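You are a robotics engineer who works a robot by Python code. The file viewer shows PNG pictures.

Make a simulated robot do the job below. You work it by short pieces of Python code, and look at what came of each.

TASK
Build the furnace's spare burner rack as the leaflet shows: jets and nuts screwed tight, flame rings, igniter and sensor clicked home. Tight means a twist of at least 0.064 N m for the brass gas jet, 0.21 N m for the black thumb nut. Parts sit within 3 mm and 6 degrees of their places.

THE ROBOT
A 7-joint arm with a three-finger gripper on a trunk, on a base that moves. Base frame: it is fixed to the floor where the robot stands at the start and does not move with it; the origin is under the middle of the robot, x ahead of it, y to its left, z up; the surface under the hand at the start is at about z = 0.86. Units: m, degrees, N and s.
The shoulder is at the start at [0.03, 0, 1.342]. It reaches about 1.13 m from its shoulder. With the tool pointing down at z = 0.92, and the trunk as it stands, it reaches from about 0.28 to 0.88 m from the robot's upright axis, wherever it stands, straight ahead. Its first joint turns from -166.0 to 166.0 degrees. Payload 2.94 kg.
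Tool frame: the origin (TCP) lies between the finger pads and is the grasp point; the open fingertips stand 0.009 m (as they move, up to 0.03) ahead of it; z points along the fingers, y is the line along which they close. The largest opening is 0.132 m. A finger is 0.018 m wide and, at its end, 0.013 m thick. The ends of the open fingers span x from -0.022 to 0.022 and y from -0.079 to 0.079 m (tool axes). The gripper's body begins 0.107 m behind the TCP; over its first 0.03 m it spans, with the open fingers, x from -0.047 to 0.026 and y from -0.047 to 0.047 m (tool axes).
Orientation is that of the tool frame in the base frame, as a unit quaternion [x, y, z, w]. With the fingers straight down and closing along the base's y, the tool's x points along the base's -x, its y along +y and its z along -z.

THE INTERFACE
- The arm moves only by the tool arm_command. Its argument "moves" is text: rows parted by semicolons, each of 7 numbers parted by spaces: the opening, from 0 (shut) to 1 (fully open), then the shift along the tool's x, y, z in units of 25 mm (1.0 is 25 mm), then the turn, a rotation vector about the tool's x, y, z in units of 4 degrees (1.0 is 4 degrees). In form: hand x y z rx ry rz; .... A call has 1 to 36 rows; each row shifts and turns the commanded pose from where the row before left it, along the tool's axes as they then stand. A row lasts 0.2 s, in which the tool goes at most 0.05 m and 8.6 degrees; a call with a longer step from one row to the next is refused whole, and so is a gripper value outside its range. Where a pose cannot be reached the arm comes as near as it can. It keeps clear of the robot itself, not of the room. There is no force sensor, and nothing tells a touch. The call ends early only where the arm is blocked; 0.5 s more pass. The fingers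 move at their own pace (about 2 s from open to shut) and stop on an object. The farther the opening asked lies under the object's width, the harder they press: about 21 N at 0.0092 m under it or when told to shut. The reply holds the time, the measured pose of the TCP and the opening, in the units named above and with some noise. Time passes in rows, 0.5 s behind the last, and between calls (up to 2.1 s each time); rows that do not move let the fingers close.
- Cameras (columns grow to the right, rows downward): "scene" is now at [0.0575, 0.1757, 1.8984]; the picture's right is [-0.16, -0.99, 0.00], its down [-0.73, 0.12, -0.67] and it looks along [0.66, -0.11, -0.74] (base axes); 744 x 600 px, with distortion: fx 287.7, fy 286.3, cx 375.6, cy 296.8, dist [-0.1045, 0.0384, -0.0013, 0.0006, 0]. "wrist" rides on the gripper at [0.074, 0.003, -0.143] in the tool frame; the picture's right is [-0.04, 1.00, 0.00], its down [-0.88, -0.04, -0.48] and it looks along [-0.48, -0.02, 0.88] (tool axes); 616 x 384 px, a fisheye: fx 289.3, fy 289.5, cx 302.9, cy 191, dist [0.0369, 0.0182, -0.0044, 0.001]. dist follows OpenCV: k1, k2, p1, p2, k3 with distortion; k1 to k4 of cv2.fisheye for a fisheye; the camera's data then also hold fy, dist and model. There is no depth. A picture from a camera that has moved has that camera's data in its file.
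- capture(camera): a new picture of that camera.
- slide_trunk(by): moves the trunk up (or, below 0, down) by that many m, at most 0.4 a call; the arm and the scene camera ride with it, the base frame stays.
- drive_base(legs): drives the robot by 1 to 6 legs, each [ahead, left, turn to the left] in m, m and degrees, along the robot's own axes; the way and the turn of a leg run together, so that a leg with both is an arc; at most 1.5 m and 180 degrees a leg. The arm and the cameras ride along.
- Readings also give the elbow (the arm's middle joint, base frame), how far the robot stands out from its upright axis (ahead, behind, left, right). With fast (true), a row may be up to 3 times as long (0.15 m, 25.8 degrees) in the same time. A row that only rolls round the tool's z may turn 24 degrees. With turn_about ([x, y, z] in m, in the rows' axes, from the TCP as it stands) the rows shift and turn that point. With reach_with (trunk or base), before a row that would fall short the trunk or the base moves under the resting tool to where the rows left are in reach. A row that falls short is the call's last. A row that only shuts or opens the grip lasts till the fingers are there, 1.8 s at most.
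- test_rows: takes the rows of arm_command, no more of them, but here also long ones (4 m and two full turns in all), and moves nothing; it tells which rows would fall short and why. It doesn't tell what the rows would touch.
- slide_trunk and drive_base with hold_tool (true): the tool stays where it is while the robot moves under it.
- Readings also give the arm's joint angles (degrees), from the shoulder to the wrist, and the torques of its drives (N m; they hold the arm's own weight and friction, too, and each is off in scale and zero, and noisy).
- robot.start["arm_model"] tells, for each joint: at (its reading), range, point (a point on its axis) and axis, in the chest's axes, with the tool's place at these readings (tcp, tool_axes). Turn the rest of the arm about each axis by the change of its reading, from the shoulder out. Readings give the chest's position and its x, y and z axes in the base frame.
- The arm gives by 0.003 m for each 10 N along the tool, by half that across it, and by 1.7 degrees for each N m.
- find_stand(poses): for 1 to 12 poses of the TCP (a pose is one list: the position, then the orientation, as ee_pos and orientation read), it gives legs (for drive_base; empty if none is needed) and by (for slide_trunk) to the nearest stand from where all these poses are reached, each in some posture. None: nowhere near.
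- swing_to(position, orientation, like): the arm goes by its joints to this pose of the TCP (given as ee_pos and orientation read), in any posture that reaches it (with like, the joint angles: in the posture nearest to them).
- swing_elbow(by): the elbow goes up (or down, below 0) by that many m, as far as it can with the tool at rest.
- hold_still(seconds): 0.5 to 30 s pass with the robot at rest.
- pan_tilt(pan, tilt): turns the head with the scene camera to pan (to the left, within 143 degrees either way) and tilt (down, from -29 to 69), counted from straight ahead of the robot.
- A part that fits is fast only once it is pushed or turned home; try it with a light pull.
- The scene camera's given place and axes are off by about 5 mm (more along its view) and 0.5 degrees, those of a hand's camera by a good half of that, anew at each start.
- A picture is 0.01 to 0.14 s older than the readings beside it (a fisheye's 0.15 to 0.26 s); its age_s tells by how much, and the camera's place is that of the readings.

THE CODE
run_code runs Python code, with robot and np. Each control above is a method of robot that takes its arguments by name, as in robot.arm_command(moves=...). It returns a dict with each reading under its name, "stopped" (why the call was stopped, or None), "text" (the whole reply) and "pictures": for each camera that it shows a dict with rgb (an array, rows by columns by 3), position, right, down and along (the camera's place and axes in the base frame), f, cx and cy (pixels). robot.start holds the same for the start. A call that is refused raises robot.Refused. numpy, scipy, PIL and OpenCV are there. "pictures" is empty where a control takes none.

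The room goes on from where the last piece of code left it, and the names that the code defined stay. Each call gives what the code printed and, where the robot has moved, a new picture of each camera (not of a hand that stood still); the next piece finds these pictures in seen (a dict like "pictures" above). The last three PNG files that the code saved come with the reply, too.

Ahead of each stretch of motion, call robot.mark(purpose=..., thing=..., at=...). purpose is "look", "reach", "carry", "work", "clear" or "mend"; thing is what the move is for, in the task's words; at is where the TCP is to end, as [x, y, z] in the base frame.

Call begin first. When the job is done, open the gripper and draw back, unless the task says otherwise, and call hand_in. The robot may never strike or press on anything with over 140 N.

Request:
begin()

```text
The code runs in /workdir/runs/start0.
time: 0.0
ee_pos: [0.4914, -0.215, 1.1641]
orientation: [0.0, 1.0, -0.001, -0.001]
width: 0.1317
joint angles: [25.3, 6.7, 31.6, 99.6, 0.1, 41.9, -25.4]
joint torques: [0.95, -28.45, -18.3, -5.19, 0.03, 0.41, 0.15]
elbow: [0.2094, -0.0846, 1.7142]
trunk travel left (down, up): [-0.406, 0.134]
robot x, y, heading: [-0.0025, 0.0017, -0.1]
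stands out: [0.557, 0.27, 0.272, 0.305]
chest position: [0.0054, -0.0006, 1.3417]
chest axes: [[1.0, 0.0, -0.0039], [0.0, 1.0, 0.0006], [0.0039, -0.0006, 1.0]]
head pan, tilt: [-9.3, 47.9]
at 0 s; pictures: scene, wrist
```

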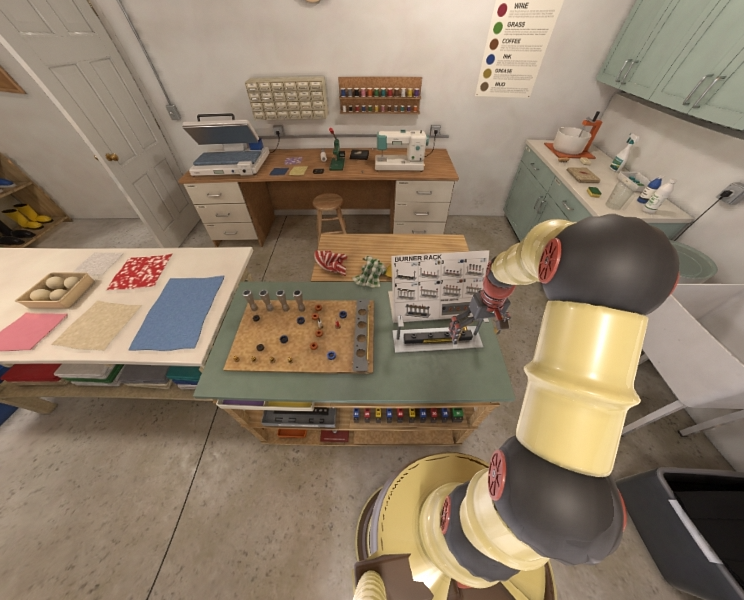

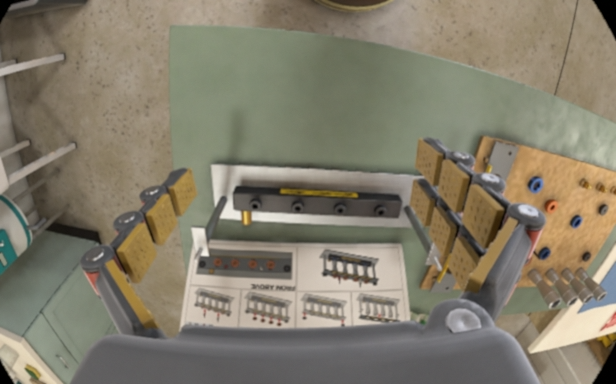

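```python
import numpy as np, cv2
from PIL import Image
print(robot.start.keys())
for k,v in robot.start.items():
    if k not in('pictures',): print(k, v)
for c,p in robot.start['pictures'].items():
    print(c, {k:v for k,v in p.items() if k!='rgb'})
S=robot.start['pictures']['scene']['rgb']; W=robot.start['pictures']['wrist']['rgb']
def crop(im,x0,y0,x1,y1,s,name):
    a=cv2.resize(im[y0:y1,x0:x1],None,fx=s,fy=s,interpolation=cv2.INTER_CUBIC)
    Image.fromarray(a).save(name); return a
crop(S,380,240,510,365,8,'a.png');crop(S,215,275,385,385,7,'b.png');crop(W[::-1,::-1].copy(),180,30,450,240,5,'c.png');
```

```text
dict_keys(['stopped', 'text', 'time', 'ee_pos', 'orientation', 'width', 'joint angles', 'joint torques', 'elbow', 'trunk travel left (down, up)', 'robot x, y, heading', 'stands out', 'chest position', 'chest axes', 'head pan, tilt', 'pictures', 'arm_model'])
stopped None
text time: 0.0
ee_pos: [0.4914, -0.215, 1.1641]
orientation: [0.0, 1.0, -0.001, -0.001]
width: 0.1317
joint angles: [25.3, 6.7, 31.6, 99.6, 0.1, 41.9, -25.4]
joint torques: [0.95, -28.45, -18.3, -5.19, 0.03, 0.41, 0.15]
elbow: [0.2094, -0.0846, 1.7142]
trunk travel left (down, up): [-0.406, 0.134]
robot x, y, heading: [-0.0025, 0.0017, -0.1]
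stands out: [0.557, 0.27, 0.272, 0.305]
chest position: [0.0054, -0.0006, 1.3417]
chest axes: [[1.0, 0.0, -0.0039], [0.0, 1.0, 0.0006], [0.0039, -0.0006, 1.0]]
head pan, tilt: [-9.3, 47.9]
time 0.0
ee_pos [0.4914, -0.215, 1.1641]
orientation [0.0, 1.0, -0.001, -0.001]
width 0.1317
joint angles [25.3, 6.7, 31.6, 99.6, 0.1, 41.9, -25.4]
joint torques [0.95, -28.45, -18.3, -5.19, 0.03, 0.41, 0.15]
elbow [0.2094, -0.0846, 1.7142]
trunk travel left (down, up) [-0.406, 0.134]
robot x, y, heading [-0.0025, 0.0017, -0.1]
stands out [0.557, 0.27, 0.272, 0.305]
chest position [0.0054, -0.0006, 1.3417]
chest axes [[1.0, 0.0, -0.0039], [0.0, 1.0, 0.0006], [0.0039, -0.0006, 1.0]]
head pan, tilt [-9.3, 47.9]
arm_model {'at': [25.3, 6.73, 31.64, 99.61, 0.09, 41.88, -25.36], 'range': [[-164.0, 164.0], [-84.0, 118.0], [-26.0, 95.0], [2.0, 147.0], [-164.0, 164.0], [-115.0, 115.0], [-172.0, 172.0]], 'point': [[0.0255, 0.0007, -0.1768], [0.0248, 0.0008, 0.0012], [0.0476, -0.0102, 0.2233], [0.202, -0.0834, 0.3735], [0.3102, -0.1344, 0.3036], [0.4809, -0.2148, 0.0958], [0.4813, -0.2149, 0.0258]], 'axis': [[0.0039, -0.0006, -1.0], [0.4273, 0.9041, 0.0011], [0.4273, 0.9041, 0.0011], [0.4273, 0.9041, 0.0011], [0.6082, -0.2865, -0.7403], [0.4284, 0.9036, 0.0022], [0.0066, -0.0007, -1.0]], 'slides': [False, False, False, False, False, False, False], 'tcp': [0.4827, -0.215, -0.1722], 'tool_axes': [[-1.0, 0.0, -0.0066], [0.0, 1.0, -0.0007], [0.0066, -0.0007, -1.0]]}
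scene {'position': array([0.0575, 0.1757, 1.8984]), 'right': array([-0.1618, -0.9868,  0.    ]), 'down': array([-0.735 ,  0.1205, -0.6673]), 'along': array([ 0.6585, -0.108 , -0.7448]), 'f': 287.7, 'cx': 375.6, 'cy': 296.8, 'fy': 286.3, 'dist': array([-0.1045,  0.0384, -0.0013,  0.0006,  0.    ]), 'model': 'radial', 'age_s': 0.036}
wrist {'position': array([ 0.4179, -0.2115,  1.3076]), 'right': array([ 4.150e-02,  9.992e-01, -5.000e-04]), 'down': array([ 0.8796, -0.0363,  0.4742]), 'along': array([ 0.4739, -0.0201, -0.8803]), 'f': 289.3, 'cx': 302.9, 'cy': 191.0, 'fy': 289.5, 'dist': array([ 0.0369,  0.0182, -0.0044,  0.001 ]), 'model': 'fisheye', 'age_s': 0.214}
at 0 s; pictures: a.png, b.png, c.png
```

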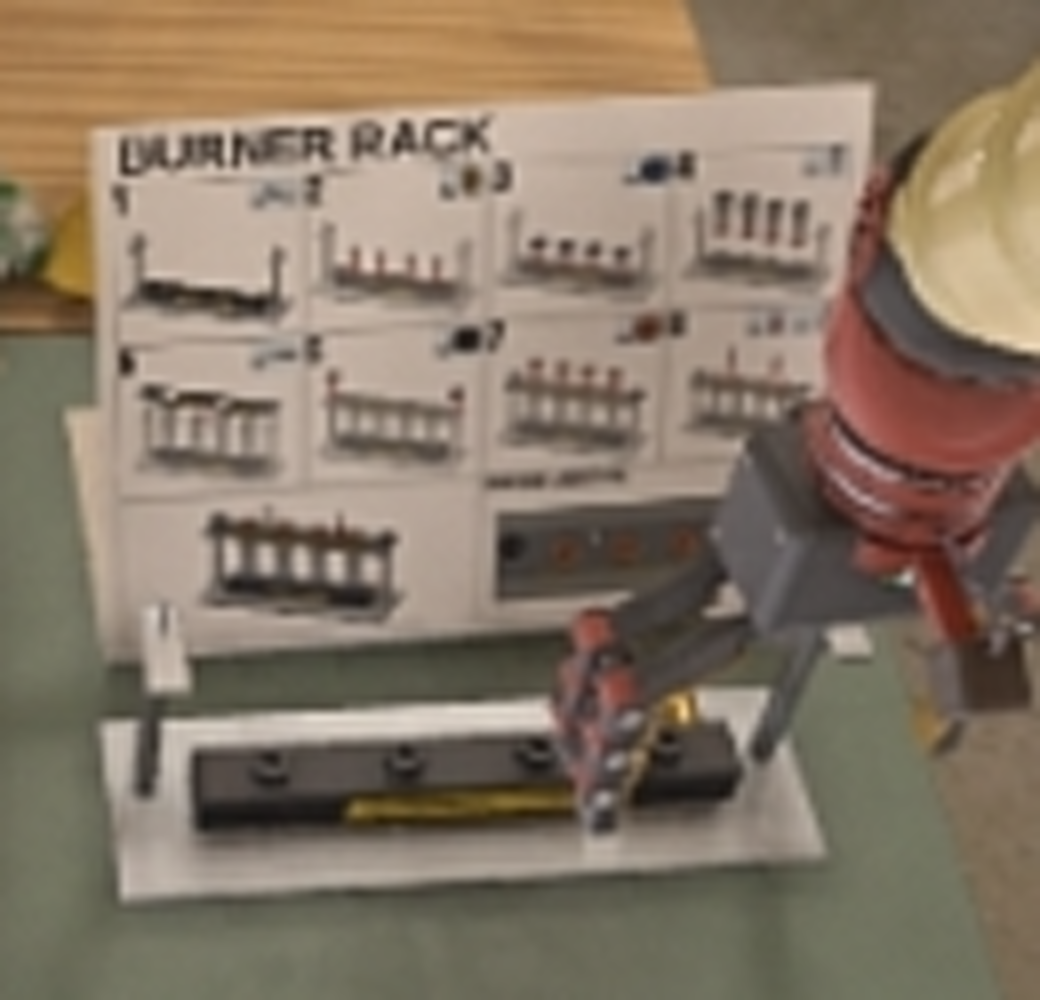

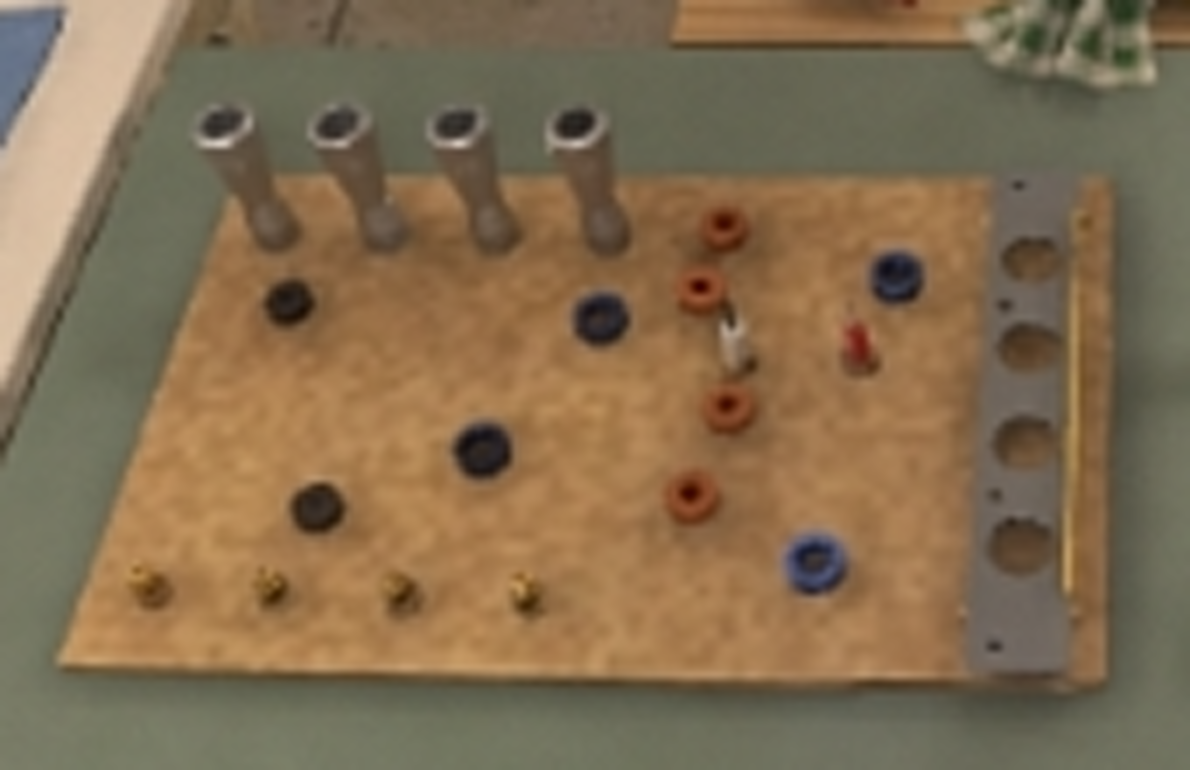

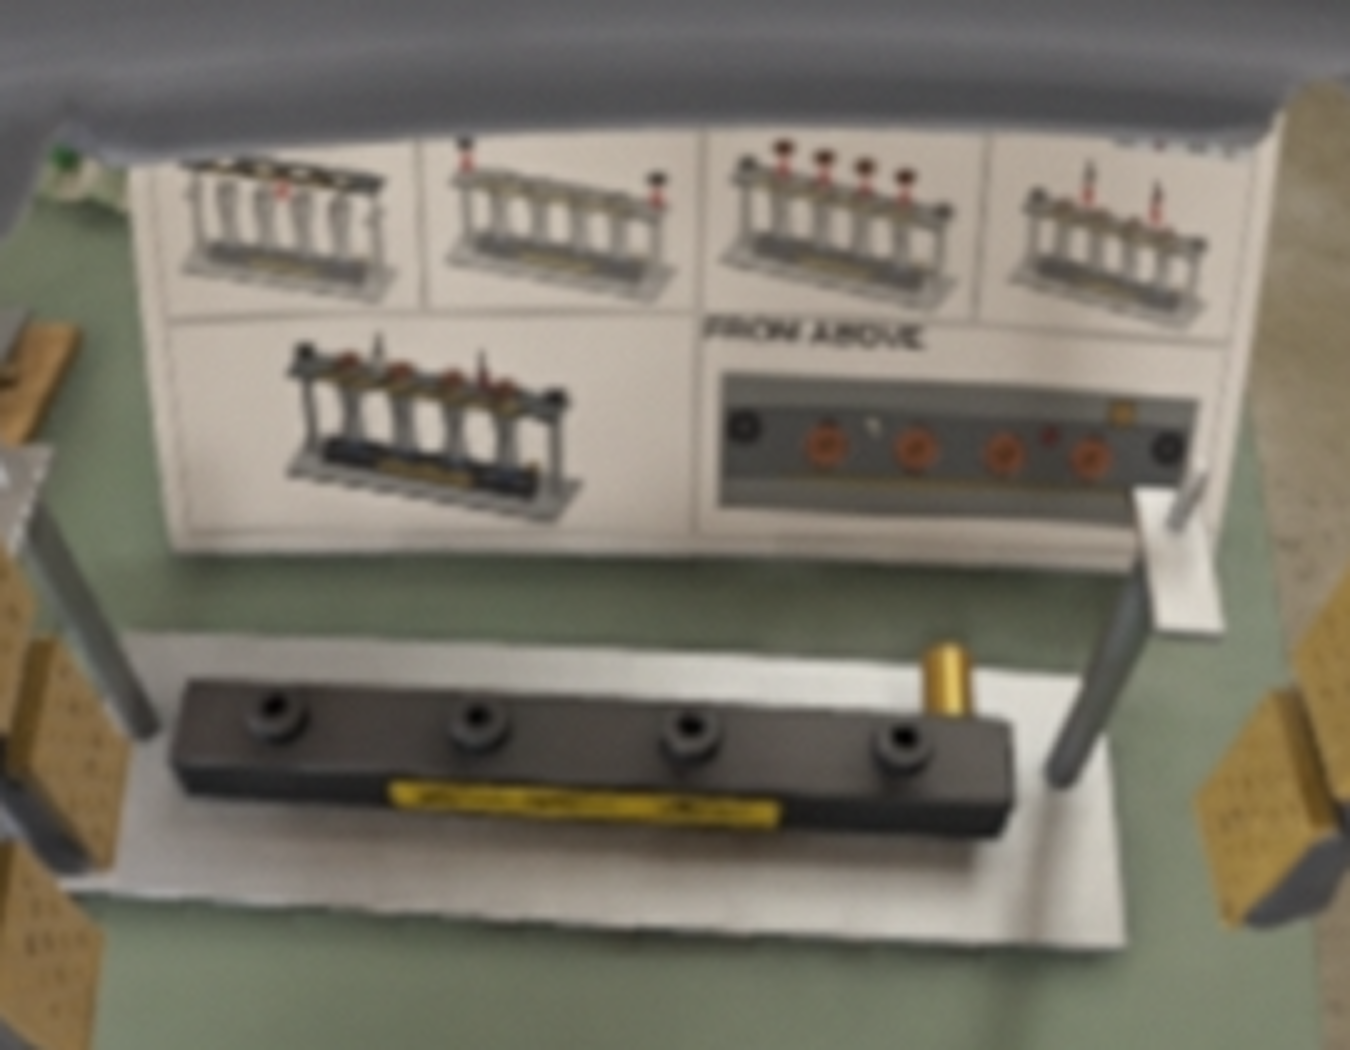

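```python
from scipy.spatial.transform import Rotation as Rot
import time
def camR(p): 
    R=np.stack([p['right'],p['down'],p['along']],1).astype(float)
    u,s,vt=np.linalg.svd(R); return u@vt
def Kof(p): return np.array([[p['f'],0,p['cx']],[0,p['fy'],p['cy']],[0,0,1.]])
def proj(p,X):
    X=np.atleast_2d(np.asarray(X,float)); c=(X-p['position'])@camR(p)
    d=p['dist']
    if p['model']=='fisheye':
        r=np.hypot(c[:,0],c[:,1]); th=np.arctan2(r,c[:,2])
        td=th*(1+d[0]*th**2+d[1]*th**4+d[2]*th**6+d[3]*th**8)
        s=td/np.maximum(r,1e-12); x=c[:,0]*s;y=c[:,1]*s
    else:
        a=c[:,0]/c[:,2];b=c[:,1]/c[:,2];r2=a*a+b*b
        k=1+d[0]*r2+d[1]*r2**2+d[4]*r2**3
        x=a*k+2*d[2]*a*b+d[3]*(r2+2*a*a); y=b*k+d[2]*(r2+2*b*b)+2*d[3]*a*b
    return np.stack([x*p['f']+p['cx'],y*p['fy']+p['cy']],1)
def ray(p,uv):
    uv=np.atleast_2d(np.asarray(uv,float)); d=p['dist']
    x=(uv[:,0]-p['cx'])/p['f'];y=(uv[:,1]-p['cy'])/p['fy']
    if p['model']=='fisheye':
        td=np.hypot(x,y);th=td.copy()
        for i in range(20):
            f=th*(1+d[0]*th**2+d[1]*th**4+d[2]*th**6+d[3]*th**8)-td
            g=1+3*d[0]*th**2+5*d[1]*th**4+7*d[2]*th**6+9*d[3]*th**8
            th-=f/g
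        s=np.sin(th)/np.maximum(td,1e-12); c=np.stack([x*s,y*s,np.cos(th)],1)
    else:
        a=x.copy();b=y.copy()
        for i in range(30):
            r2=a*a+b*b;k=1+d[0]*r2+d[1]*r2**2+d[4]*r2**3
            a=(x-2*d[2]*a*b-d[3]*(r2+2*a*a))/k; b=(y-d[2]*(r2+2*b*b)-2*d[3]*a*b)/k
        c=np.stack([a,b,np.ones_like(a)],1);c/=np.linalg.norm(c,axis=1)[:,None]
    return c@camR(p).T
def onz(p,uv,z):
    r=ray(p,uv);t=(z-p['position'][2])/r[:,2]; return p['position']+r*t[:,None]
def tri(obs):
    A=np.zeros((3,3));b=np.zeros(3)
    for p,uv in obs:
        r=ray(p,uv)[0];M=np.eye(3)-np.outer(r,r);A+=M;b+=M@p['position']
    X=np.linalg.solve(A,b)
    return X,[np.round(proj(p,X)[0]-uv,2) for p,uv in obs]
def cap(cam,n=1):
    ims=[];ps=[]
    for i in range(n):
        r=robot.capture(camera=cam);p=r['pictures'][cam];ims.append(p['rgb'].astype(np.float32));ps.append(p)
    q=dict(ps[-1]);q['rgb']=np.clip(np.mean(ims,0)+.5,0,255).astype(np.uint8);q['f32']=np.mean(ims,0)
    for k in('position','right','down','along'): q[k]=np.mean([x[k] for x in ps],0)
    q['r']={k:v for k,v in r.items() if k!='pictures'}
    return q
r=robot.capture(camera='wrist');print(r.keys());print(r['text'])
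t=time.time();S0=cap('scene',8);W0=cap('wrist',8);print(time.time()-t)
print(W0['r']['text'])
def sharp(a,sig,k): 
    a=a.astype(np.float32);return np.clip(a+k*(a-cv2.GaussianBlur(a,(0,0),sig)),0,255).astype(np.uint8)
crop(sharp(S0['f32'],1,0.7),385,245,495,325,10,'a.png');crop(sharp(S0['f32'],1,.7),215,275,385,385,7,'b.png');crop(sharp(W0['f32'],1.2,1.2),400,120,616,320,5,'c.png');
```

```text
dict_keys(['stopped', 'text', 'taken', 'pictures'])
taken
16.51919174194336
taken
at 0 s; pictures: a.png, b.png, c.png
```

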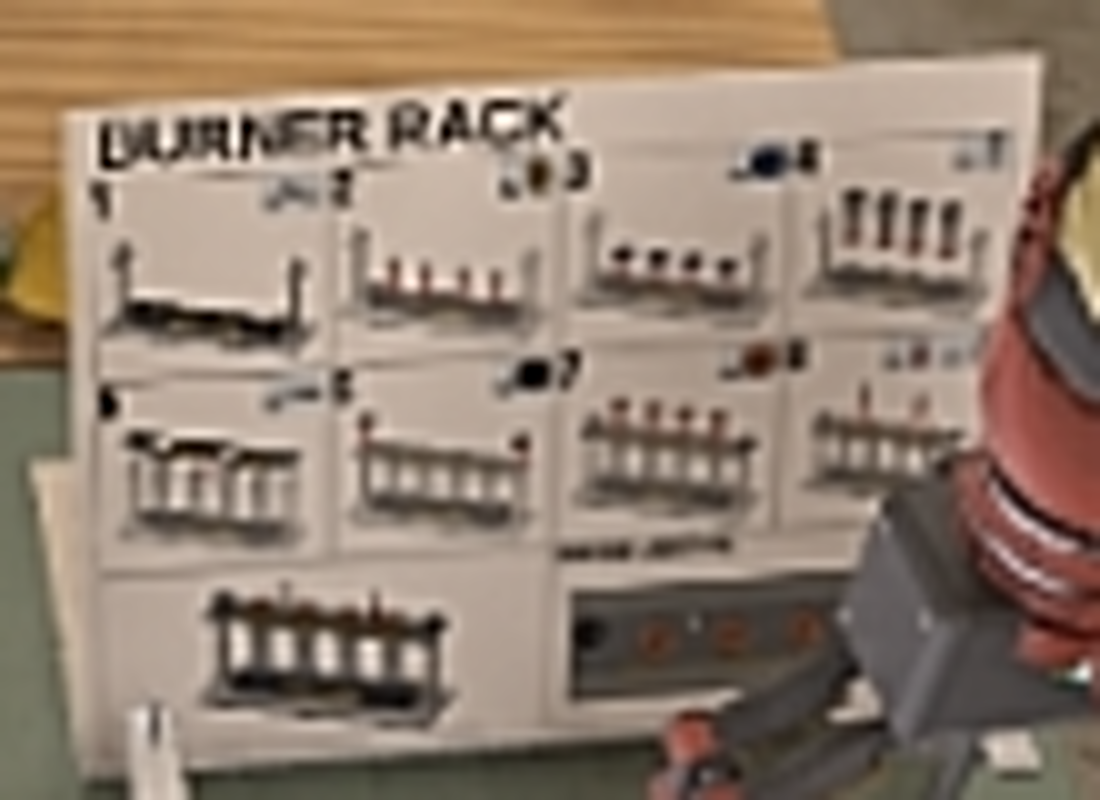

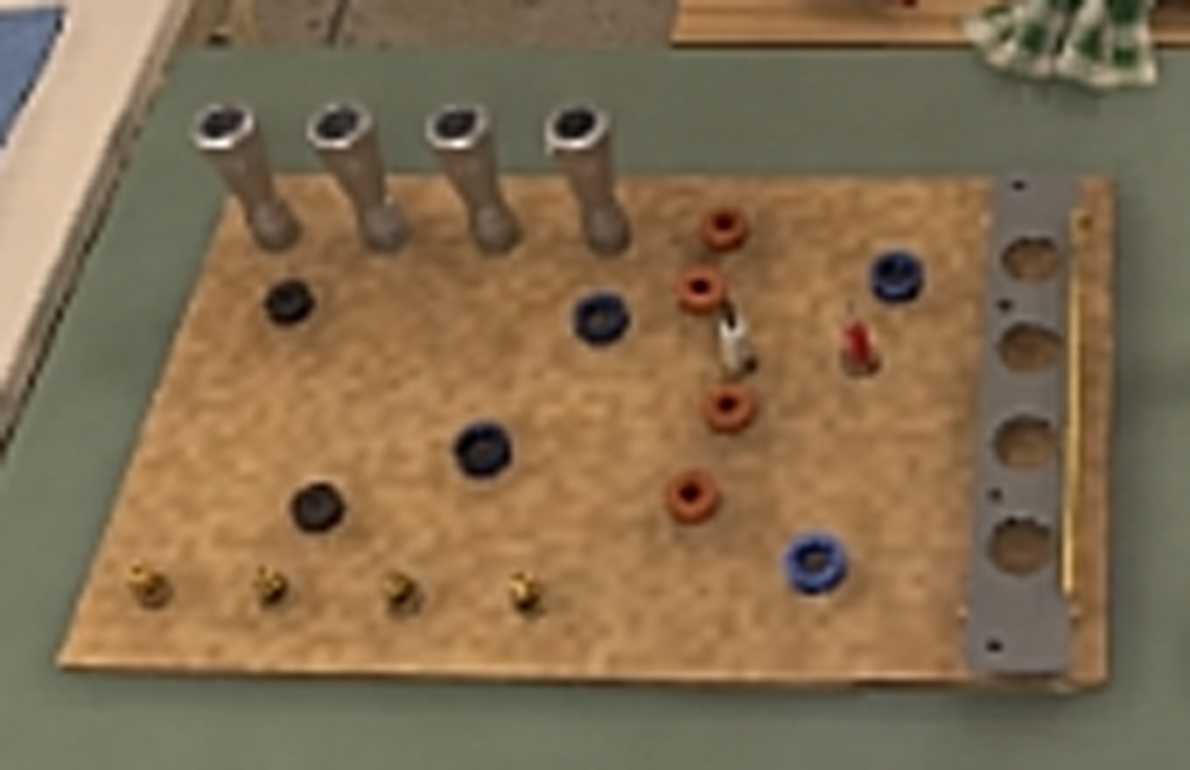

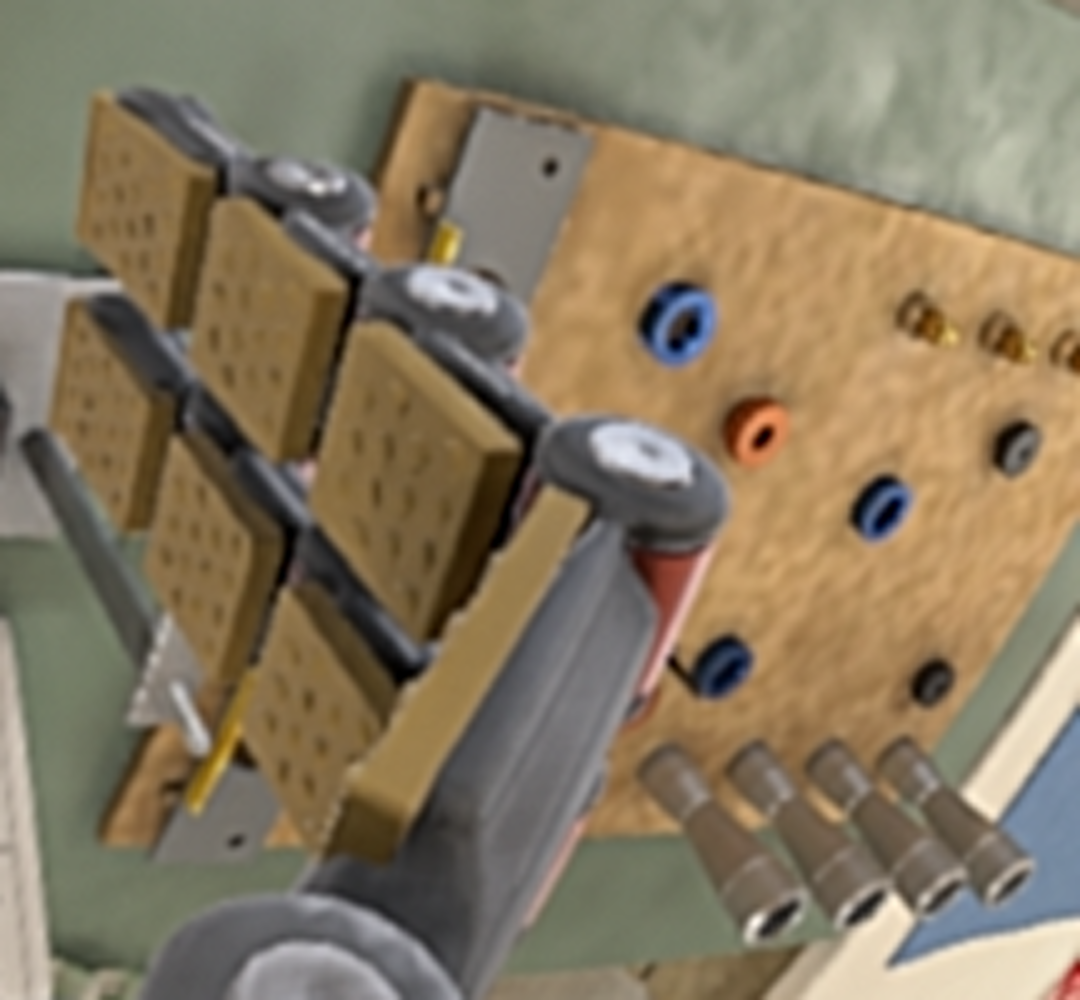

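```python
def sb(x,y): return np.array([215+(x+.5)/7-.5,275+(y+.5)/7-.5])
def wc(x,y): return np.array([400+(x+.5)/5-.5,120+(y+.5)/5-.5])
def sa(x,y): return np.array([380+(x+.5)/8-.5,240+(y+.5)/8-.5])
def wr(x,y): return np.array([615-(180+(x+.5)/5-.5),383-(30+(y+.5)/5-.5)])
pairs={'board_nr':(sb(1108,682),wc(413,80)),'board_fr':(sb(1113,178),wc(103,838)),
'blue_near':(sb(815,560),wc(682,324)),'orange_near':(sb(690,493),wc(762,434)),'blue2':(sb(483,447),wc(886,510)),'blue3':(sb(600,316),wc(727,668)),
'nut1':(sb(316,504),wc(1022,450)),'nut2':(sb(288,299),wc(935,684)),'tube4top':(sb(577,125),wc(775,917)),'tube1top':(sb(224,125),wc(1008,882)),
'platehole_n':(sb(994,646),wc(550,166)),'platehole_f':(sb(1018,185),wc(237,841)),
'jet4':(sb(525,588),wc(935,325)),
'boss1':(sa(268,760),wr(275,706)),'boss2':(sa(402,755),wr(478,715)),'boss3':(sa(535,750),wr(691,725)),'boss4':(sa(668,745),wr(905,737)),
'base_nr':(sa(828,857),wr(1126,945)),'base_fr':(sa(772,688),wr(1090,678)),'leaf_bl':(sa(105,662),wr(172,548)),
'postRfoot':(sa(762,752),wr(1060,775)),'postLfoot':(sa(145,790),wr(145,728)),'padR_nr':(sa(872,657),wr(1222,631))}
for k,(a,b) in pairs.items():
    X,e=tri([(S0,a),(W0,b)]);print(k,X.round(4),e)
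```

```text
board_nr [0.5648 0.0999 0.8733] [array([0.86, 2.33]), array([1.28, 5.27])]
board_fr [0.9371 0.0429 0.8669] [array([-0.36,  2.23]), array([-0.95,  4.41])]
blue_near [0.661  0.2562 0.8847] [array([0.41, 2.44]), array([0.49, 4.81])]
orange_near [0.7149 0.3262 0.8897] [array([0.23, 2.33]), array([0.22, 4.34])]
blue2 [0.7684 0.4504 0.8872] [array([0.1 , 2.25]), array([0.08, 3.83])]
blue3 [0.8598 0.3818 0.8848] [array([-0.06,  2.16]), array([-0.19,  3.79])]
nut1 [0.7388 0.5464 0.8915] [array([0.15, 2.39]), array([0.18, 3.84])]
nut2 [0.901  0.5818 0.8888] [array([-0.09,  2.27]), array([-0.15,  3.55])]
tube4top [0.933  0.3777 0.987 ] [array([-0.28,  1.81]), array([-0.5 ,  3.22])]
tube1top [0.966  0.5987 0.9894] [array([-0.25,  1.97]), array([-0.35,  3.09])]
platehole_n [0.5914 0.1606 0.8854] [array([0.62, 2.18]), array([0.85, 4.7 ])]
platehole_f [0.9314 0.1074 0.8813] [array([-0.28,  1.82]), array([-0.7 ,  3.55])]
jet4 [0.6624 0.4201 0.8931] [array([0.34, 2.51]), array([0.42, 4.41])]
boss1 [ 0.6956 -0.0884  0.8978] [array([0.3 , 2.07]), array([0.18, 5.03])]
boss2 [ 0.6892 -0.1595  0.8954] [array([0.33, 1.92]), array([0.22, 4.77])]
boss3 [ 0.6838 -0.232   0.8913] [array([0.35, 1.74]), array([0.29, 4.37])]
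boss4 [ 0.6772 -0.3054  0.8883] [array([0.41, 1.56]), array([0.43, 3.95])]
base_nr [ 0.5839 -0.3551  0.9138] [array([1.55, 1.03]), array([3.36, 3.27])]
base_fr [ 0.7168 -0.3872  0.8649] [array([0.27, 1.84]), array([-0.02,  4.35])]
leaf_bl [ 0.8025 -0.024   0.8573] [array([-0.01,  1.81]), array([-0.33,  3.9 ])]
postRfoot [ 0.6652 -0.3583  0.883 ] [array([0.95, 1.9 ]), array([1.48, 4.92])]
postLfoot [ 0.7097 -0.0278  0.8646] [array([0.29, 1.92]), array([0.22, 4.36])]
padR_nr [ 0.7045 -0.4264  0.9065] [array([-0.27,  1.12]), array([-0.99,  2.61])]
at 0 s; pictures: none, as the robot has not moved
```

```python
for uv in [(195,398),(514,402),(238,282),(390,282),(203,364),(251,248),(0,362)]: print(uv,onz(S0,uv,0.86).round(3))
for uv in [(171,26),(300,31),(450,58),(600,120)]: print('w',uv,onz(W0,uv,0.86).round(3))
crop(S0['rgb'],150,230,600,600,2.6,'a.png')
def ortho(p,z,x0,x1,y0,y1,res,src=None):
    # image: up = +x, left = +y
    xs=np.arange(x1,x0,-res);ys=np.arange(y1,y0,-res)
    X,Y=np.meshgrid(xs,ys,indexing='ij');P=np.stack([X.ravel(),Y.ravel(),np.full(X.size,z)],1)
    uv=proj(p,P).astype(np.float32).reshape(X.shape+(2,))
    return cv2.remap(p['rgb'] if src is None else src,uv[...,0],uv[...,1],cv2.INTER_CUBIC)
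Image.fromarray(ortho(S0,0.86,0.35,1.1,-0.55,0.8,0.001)).save('b.png')
Image.fromarray(ortho(W0,0.86,0.35,1.1,-0.55,0.8,0.001)).save('c.png')
q=[0,1,0,0]
P=[[0.966,0.6,0.96]+q,[0.966,0.6,1.1]+q,[0.66,-0.38,1.0]+q,[0.67,-0.3,0.9]+q,[0.67,0.42,0.89]+q,[0.69,0.65,0.89]+q,[0.66,-0.38,1.12]+q]
print(robot.find_stand(poses=P)['text'])
```

```text
(195, 398) [[0.571 0.791 0.86 ]]
(514, 402) [[ 0.366 -0.4    0.86 ]]
(238, 282) [[1.194 0.716 0.86 ]]
(390, 282) [[ 1.064 -0.064  0.86 ]]
(203, 364) [[0.72  0.792 0.86 ]]
(251, 248) [[1.475 0.685 0.86 ]]
(0, 362) [[0.862 1.652 0.86 ]]
w (171, 26) [[ 0.365 -0.411  0.86 ]]
w (300, 31) [[ 0.395 -0.215  0.86 ]]
w (450, 58) [[0.43  0.021 0.86 ]]
w (600, 120) [[0.51  0.433 0.86 ]]
legs: None
by: None
at 0 s; pictures: scene, wrist, a.png, b.png, c.png
```

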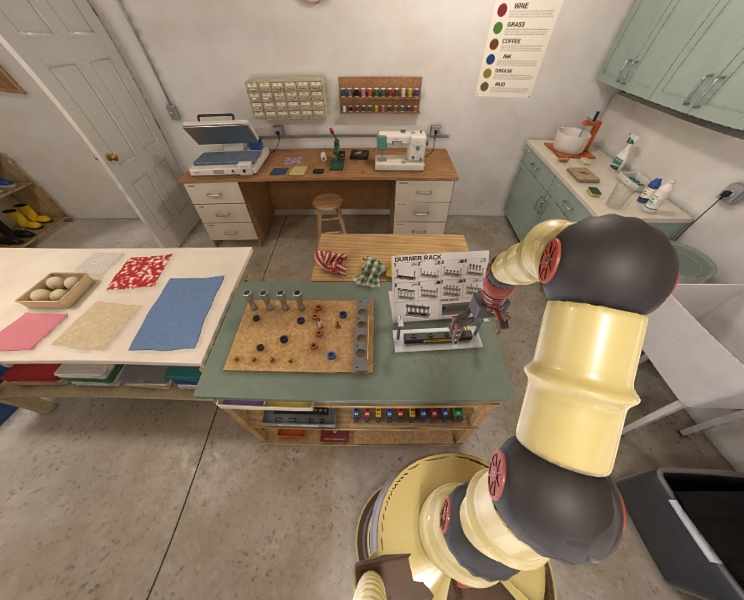

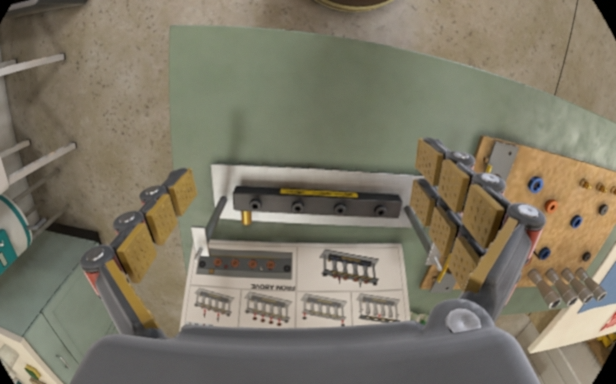

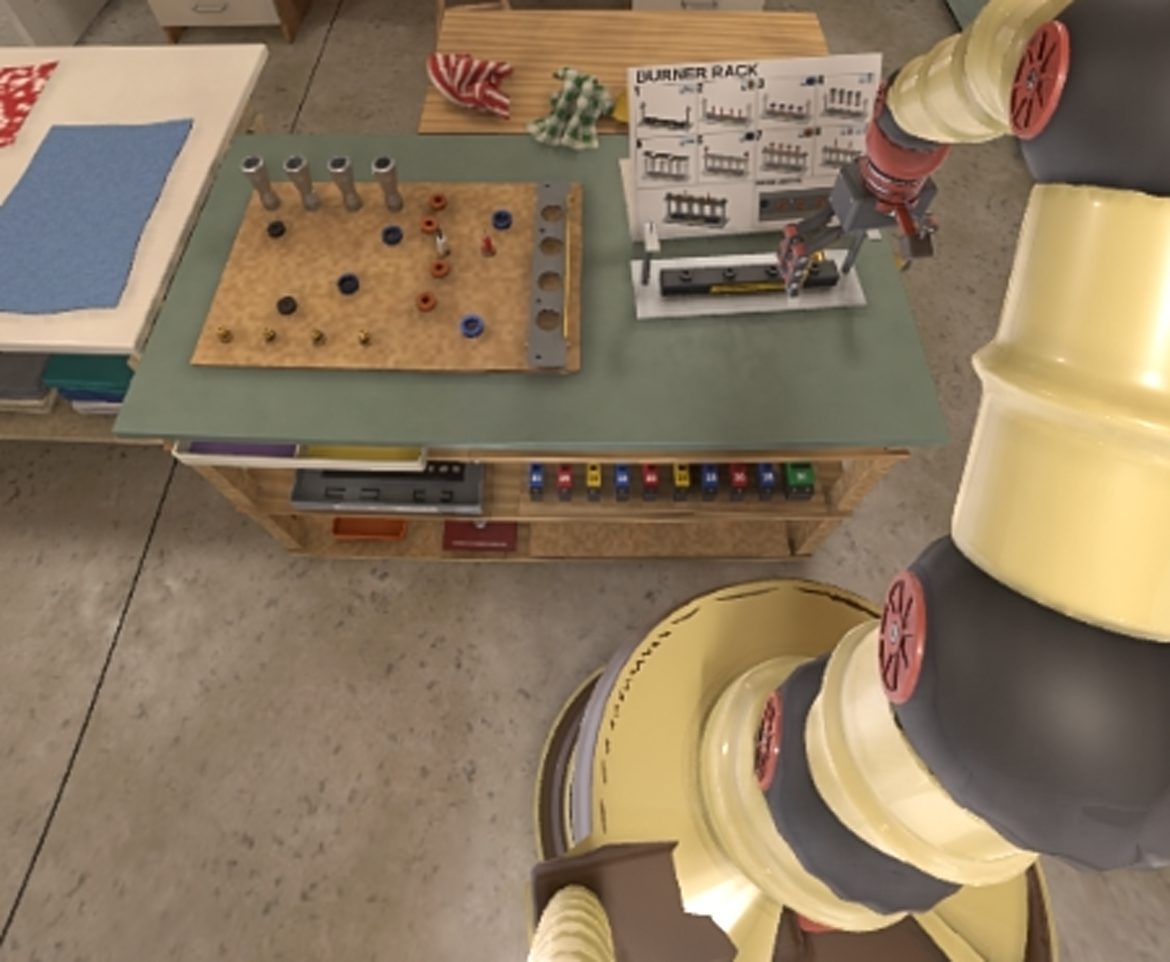

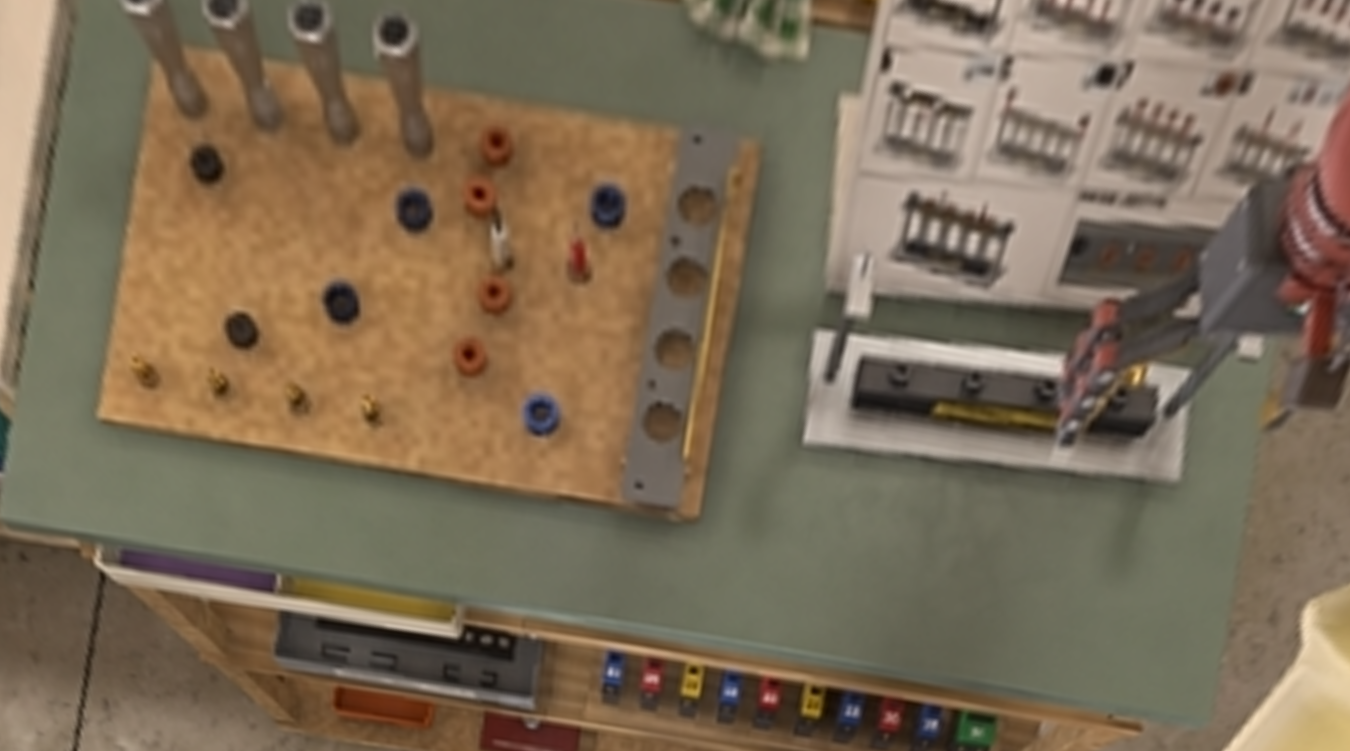

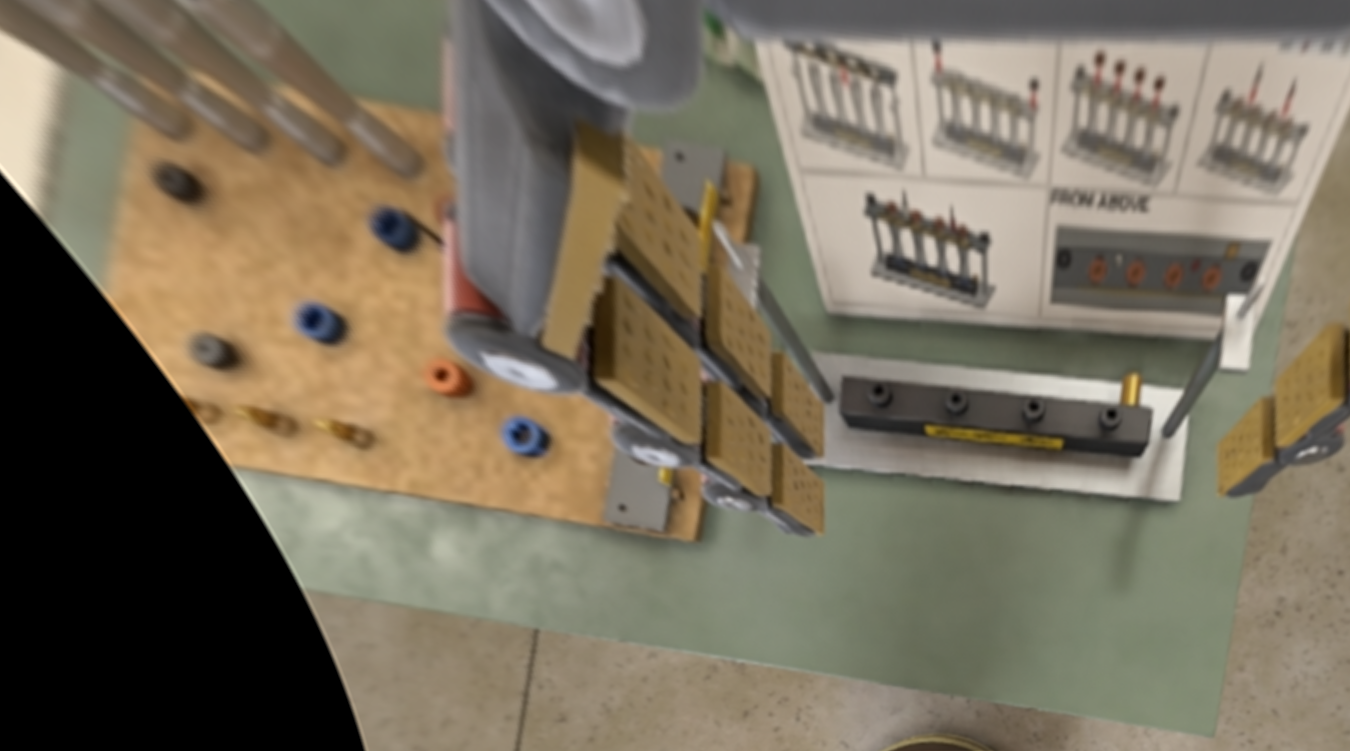

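```python
from scipy.optimize import least_squares
def sc(x,y): return np.array([150+(x+.5)/2.6-.5,230+(y+.5)/2.6-.5])
pts=[sc(780,579),sc(700,596),sc(860,598),sc(640,640),sc(605,690)]
for z in (0.2,0.3,0.4,0.5,0.6,0.7,0.8,0.9):
    P=onz(S0,pts,z);Pw=onz(W0,[(355,10),(325,6),(385,5)],z)
    print(z,np.hypot(P[:,0],P[:,1]).round(3),np.hypot(Pw[:,0],Pw[:,1]).round(3), np.hypot(*onz(S0,[sc(540,780),sc(570,700)],z)[:,:2].T).round(3))
print(robot.find_stand(poses=[[0.966,0.6,0.98]+q,[0.67,-0.3,0.98]+q])['text'])
print(robot.find_stand(poses=[[0.966,0.6,0.98]+q])['text'])
print(robot.find_stand(poses=[[0.73,0.65,0.9]+q,[0.67,-0.3,0.92]+q])['text'])
```

```text
0.2 [0.459 0.375 0.527 0.3   0.251] [0.286 0.299 0.278] [0.276 0.285]
0.3 [0.429 0.354 0.489 0.287 0.244] [0.3   0.314 0.284] [0.27  0.277]
0.4 [0.398 0.332 0.452 0.275 0.237] [0.314 0.33  0.293] [0.265 0.27 ]
0.5 [0.368 0.311 0.414 0.262 0.231] [0.329 0.345 0.305] [0.26  0.263]
0.6 [0.339 0.291 0.377 0.25  0.225] [0.345 0.36  0.319] [0.254 0.256]
0.7 [0.31  0.271 0.341 0.239 0.219] [0.361 0.376 0.336] [0.249 0.249]
0.8 [0.282 0.253 0.305 0.229 0.214] [0.378 0.391 0.354] [0.244 0.242]
0.9 [0.254 0.235 0.27  0.219 0.209] [0.395 0.406 0.374] [0.238 0.236]
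legs: [[0.225, 0.375, 0.0]]
by: -0.1
legs: [[0.225, 0.525, 0.0]]
by: 0.0
legs: [[0.15, 0.225, 0.0]]
by: -0.1
at 0 s; pictures: scene, wrist
```

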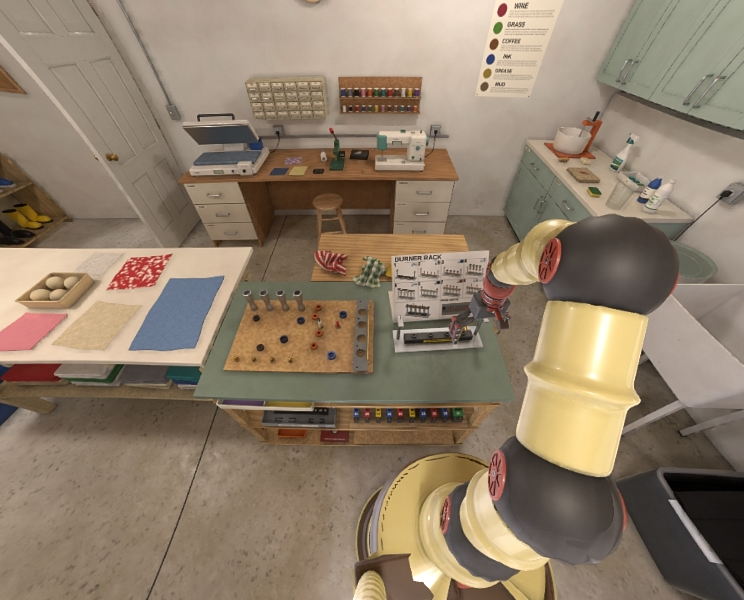

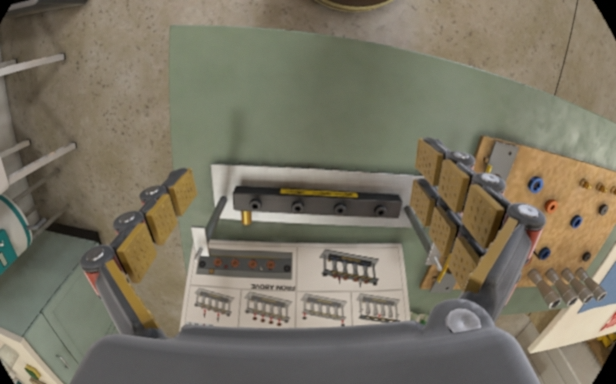

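```python
robot.mark(purpose='reach',thing='brass gas jet (stand that reaches the parts and the rack)',at=[0.615,0.03,1.164])
r=robot.drive_base(legs=[[0.14,0.338,-9.7]])
print(r['text'])
last=r
S1=cap('scene',3);W1=cap('wrist',4)
crop(sharp(S1['f32'],1,.7),250,200,620,420,3.5,'a.png')
crop(sharp(W1['f32'],1.2,1)[::-1,::-1].copy(),0,0,616,384,2.4,'b.png');
```

```text
time: 2.5
ee_pos: [0.6151, 0.0341, 1.1643]
orientation: [0.08, 0.997, 0.001, -0.002]
width: 0.1317
joint angles: [25.3, 6.7, 31.7, 99.7, 0.1, 41.9, -25.3]
joint torques: [-0.04, -27.16, -16.78, -5.57, 0.04, 0.39, 0.16]
elbow: [0.358, 0.2103, 1.7139]
trunk travel left (down, up): [-0.406, 0.134]
robot x, y, heading: [0.1644, 0.3258, -9.1]
stands out: [0.555, 0.295, 0.27, 0.307]
chest position: [0.1702, 0.324, 1.3403]
chest axes: [[0.9872, -0.1593, -0.0032], [0.1593, 0.9872, 0.0021], [0.0028, -0.0026, 1.0]]
head pan, tilt: [-9.3, 47.9]
at 2 s; pictures: scene, wrist, a.png, b.png
```

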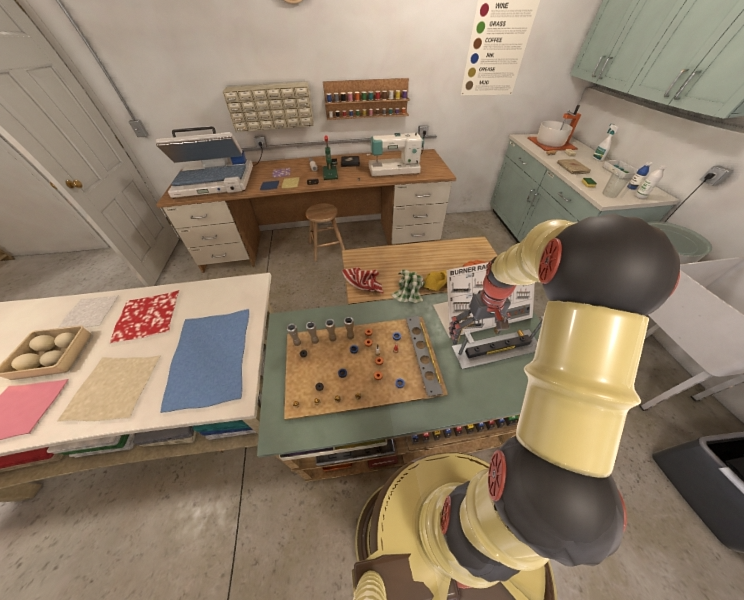

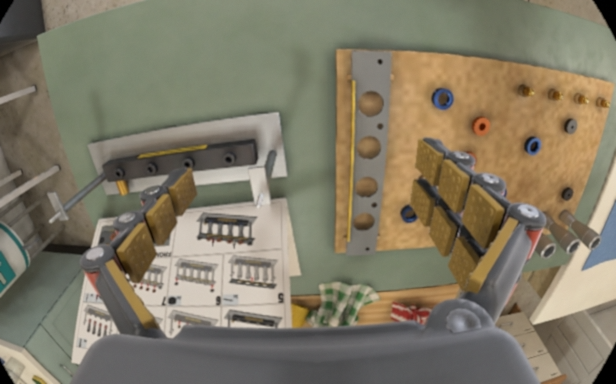

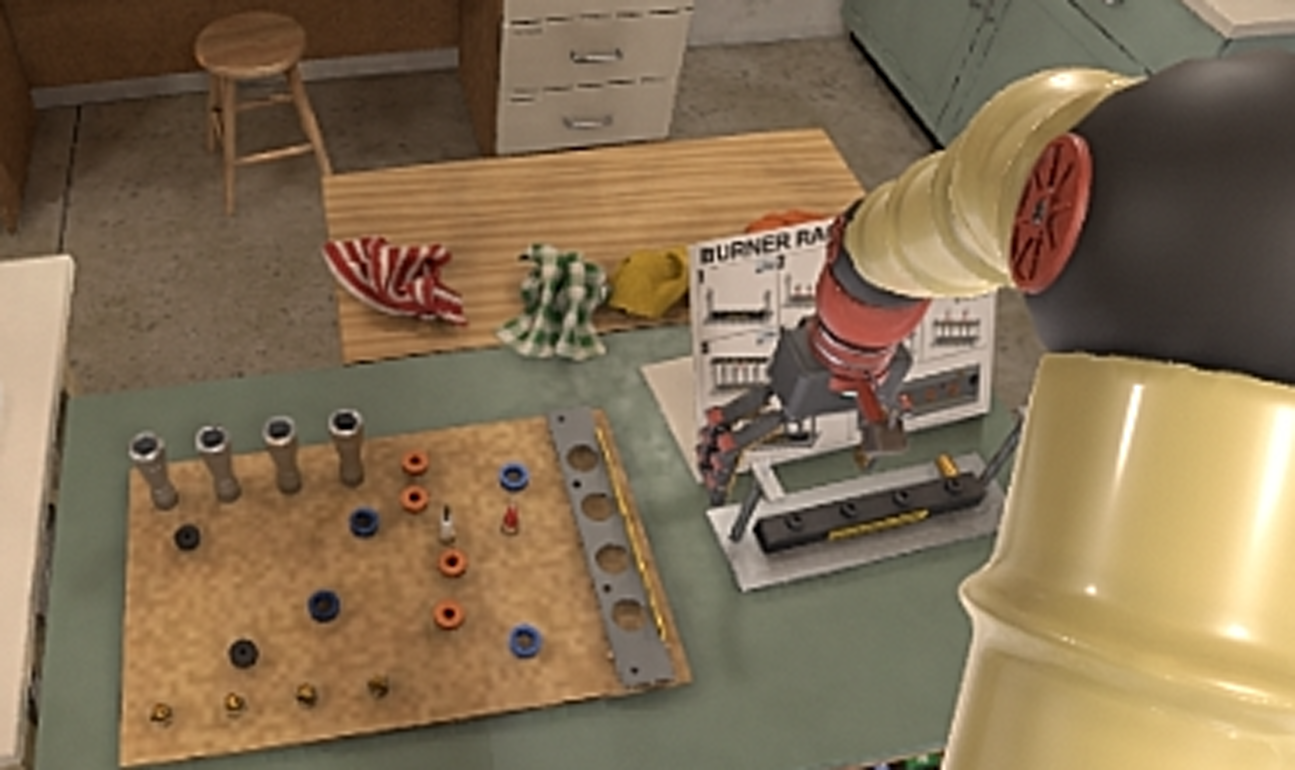

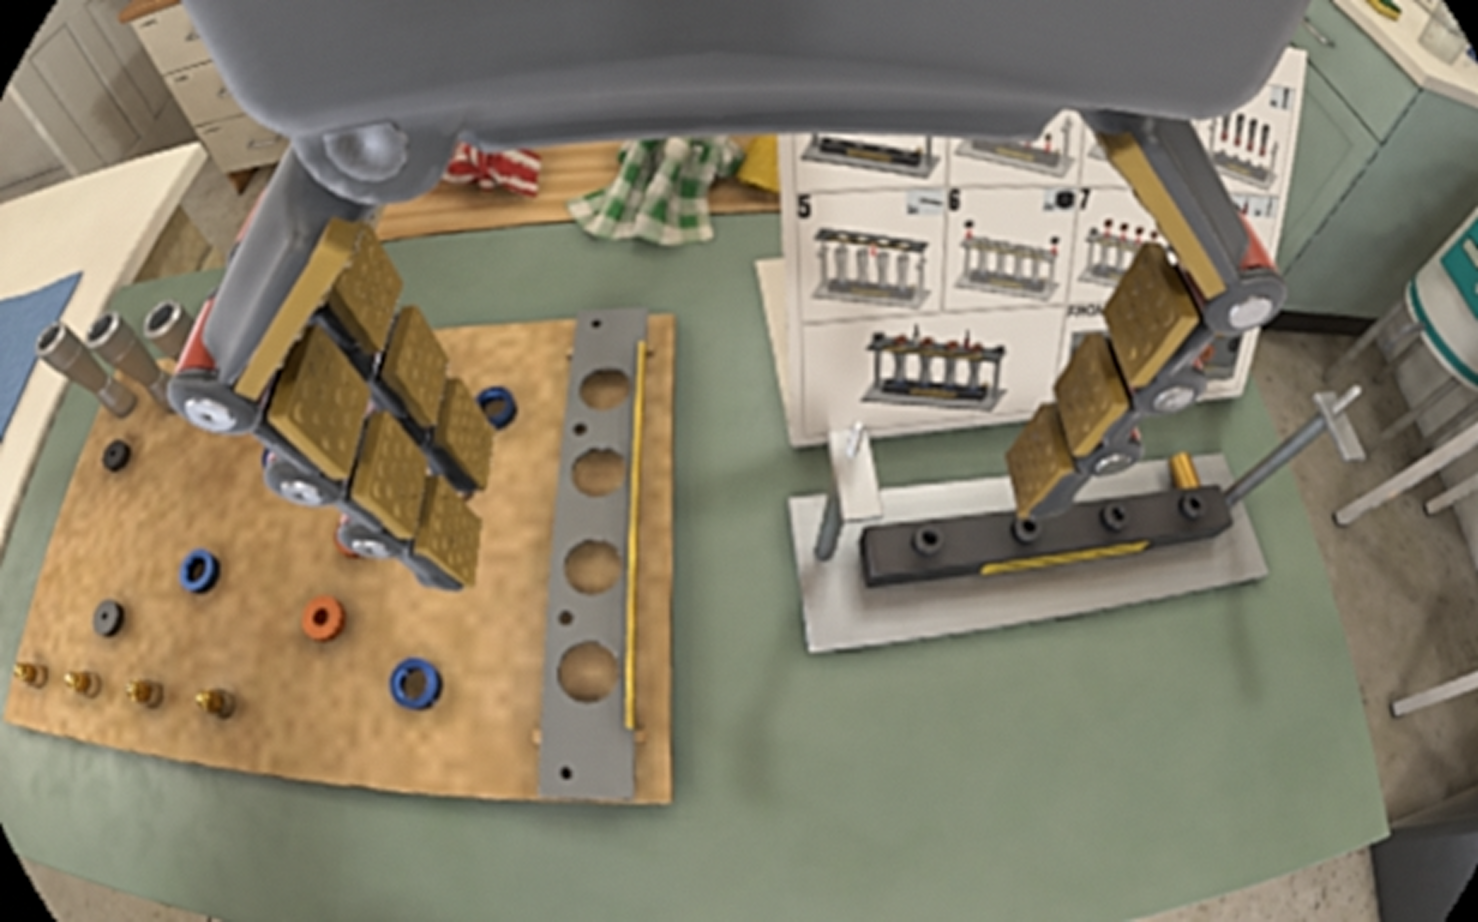

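```python
ps=[robot.capture(camera='wrist')['pictures']['wrist'] for i in range(5)]
for p in ps: print(p['position'],p['right'],p['along'],p['age_s'])
def Rq(q): return Rot.from_quat(q).as_matrix()
for rr,p in ((robot.start,robot.start['pictures']['wrist']),(robot.start,W0),(last,W1)):
    R=Rq(rr['orientation']);print((R.T@(p['position']-rr['ee_pos'])).round(4),(R.T@camR(p)).T.round(4).tolist())
print(last['ee_pos'],last['orientation'],type(last['orientation']))
print([m for m in dir(robot) if not m.startswith('_')])
```

```text
[0.5422 0.0496 1.3063] [0.2036 0.9791 0.0027] [ 0.4647 -0.0942 -0.8804] 0.202
[0.5422 0.0496 1.3063] [0.2036 0.9791 0.0027] [ 0.4647 -0.0942 -0.8804] 0.202
[0.5422 0.0496 1.3063] [0.2036 0.9791 0.0027] [ 0.4647 -0.0942 -0.8804] 0.202
[0.5422 0.0496 1.3063] [0.2036 0.9791 0.0027] [ 0.4647 -0.0942 -0.8804] 0.202
[0.5422 0.0496 1.3063] [0.2036 0.9791 0.0027] [ 0.4647 -0.0942 -0.8804] 0.202
[ 0.0738  0.0032 -0.1434] [[-0.0415, 0.9991, -0.0016], [-0.8787, -0.0372, -0.476], [-0.4756, -0.0184, 0.8795]]
[ 0.0738  0.0032 -0.1434] [[-0.0415, 0.9991, -0.0016], [-0.8787, -0.0372, -0.476], [-0.4756, -0.0184, 0.8795]]
[ 0.075   0.0039 -0.1417] [[-0.0449, 0.999, -0.0012], [-0.8775, -0.04, -0.4778], [-0.4774, -0.0204, 0.8784]]
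[0.6151, 0.0341, 1.1643] [0.08, 0.997, 0.001, -0.002] <class 'list'>
['Refused', 'start']
at 2 s; pictures: none, as the robot has not moved
```

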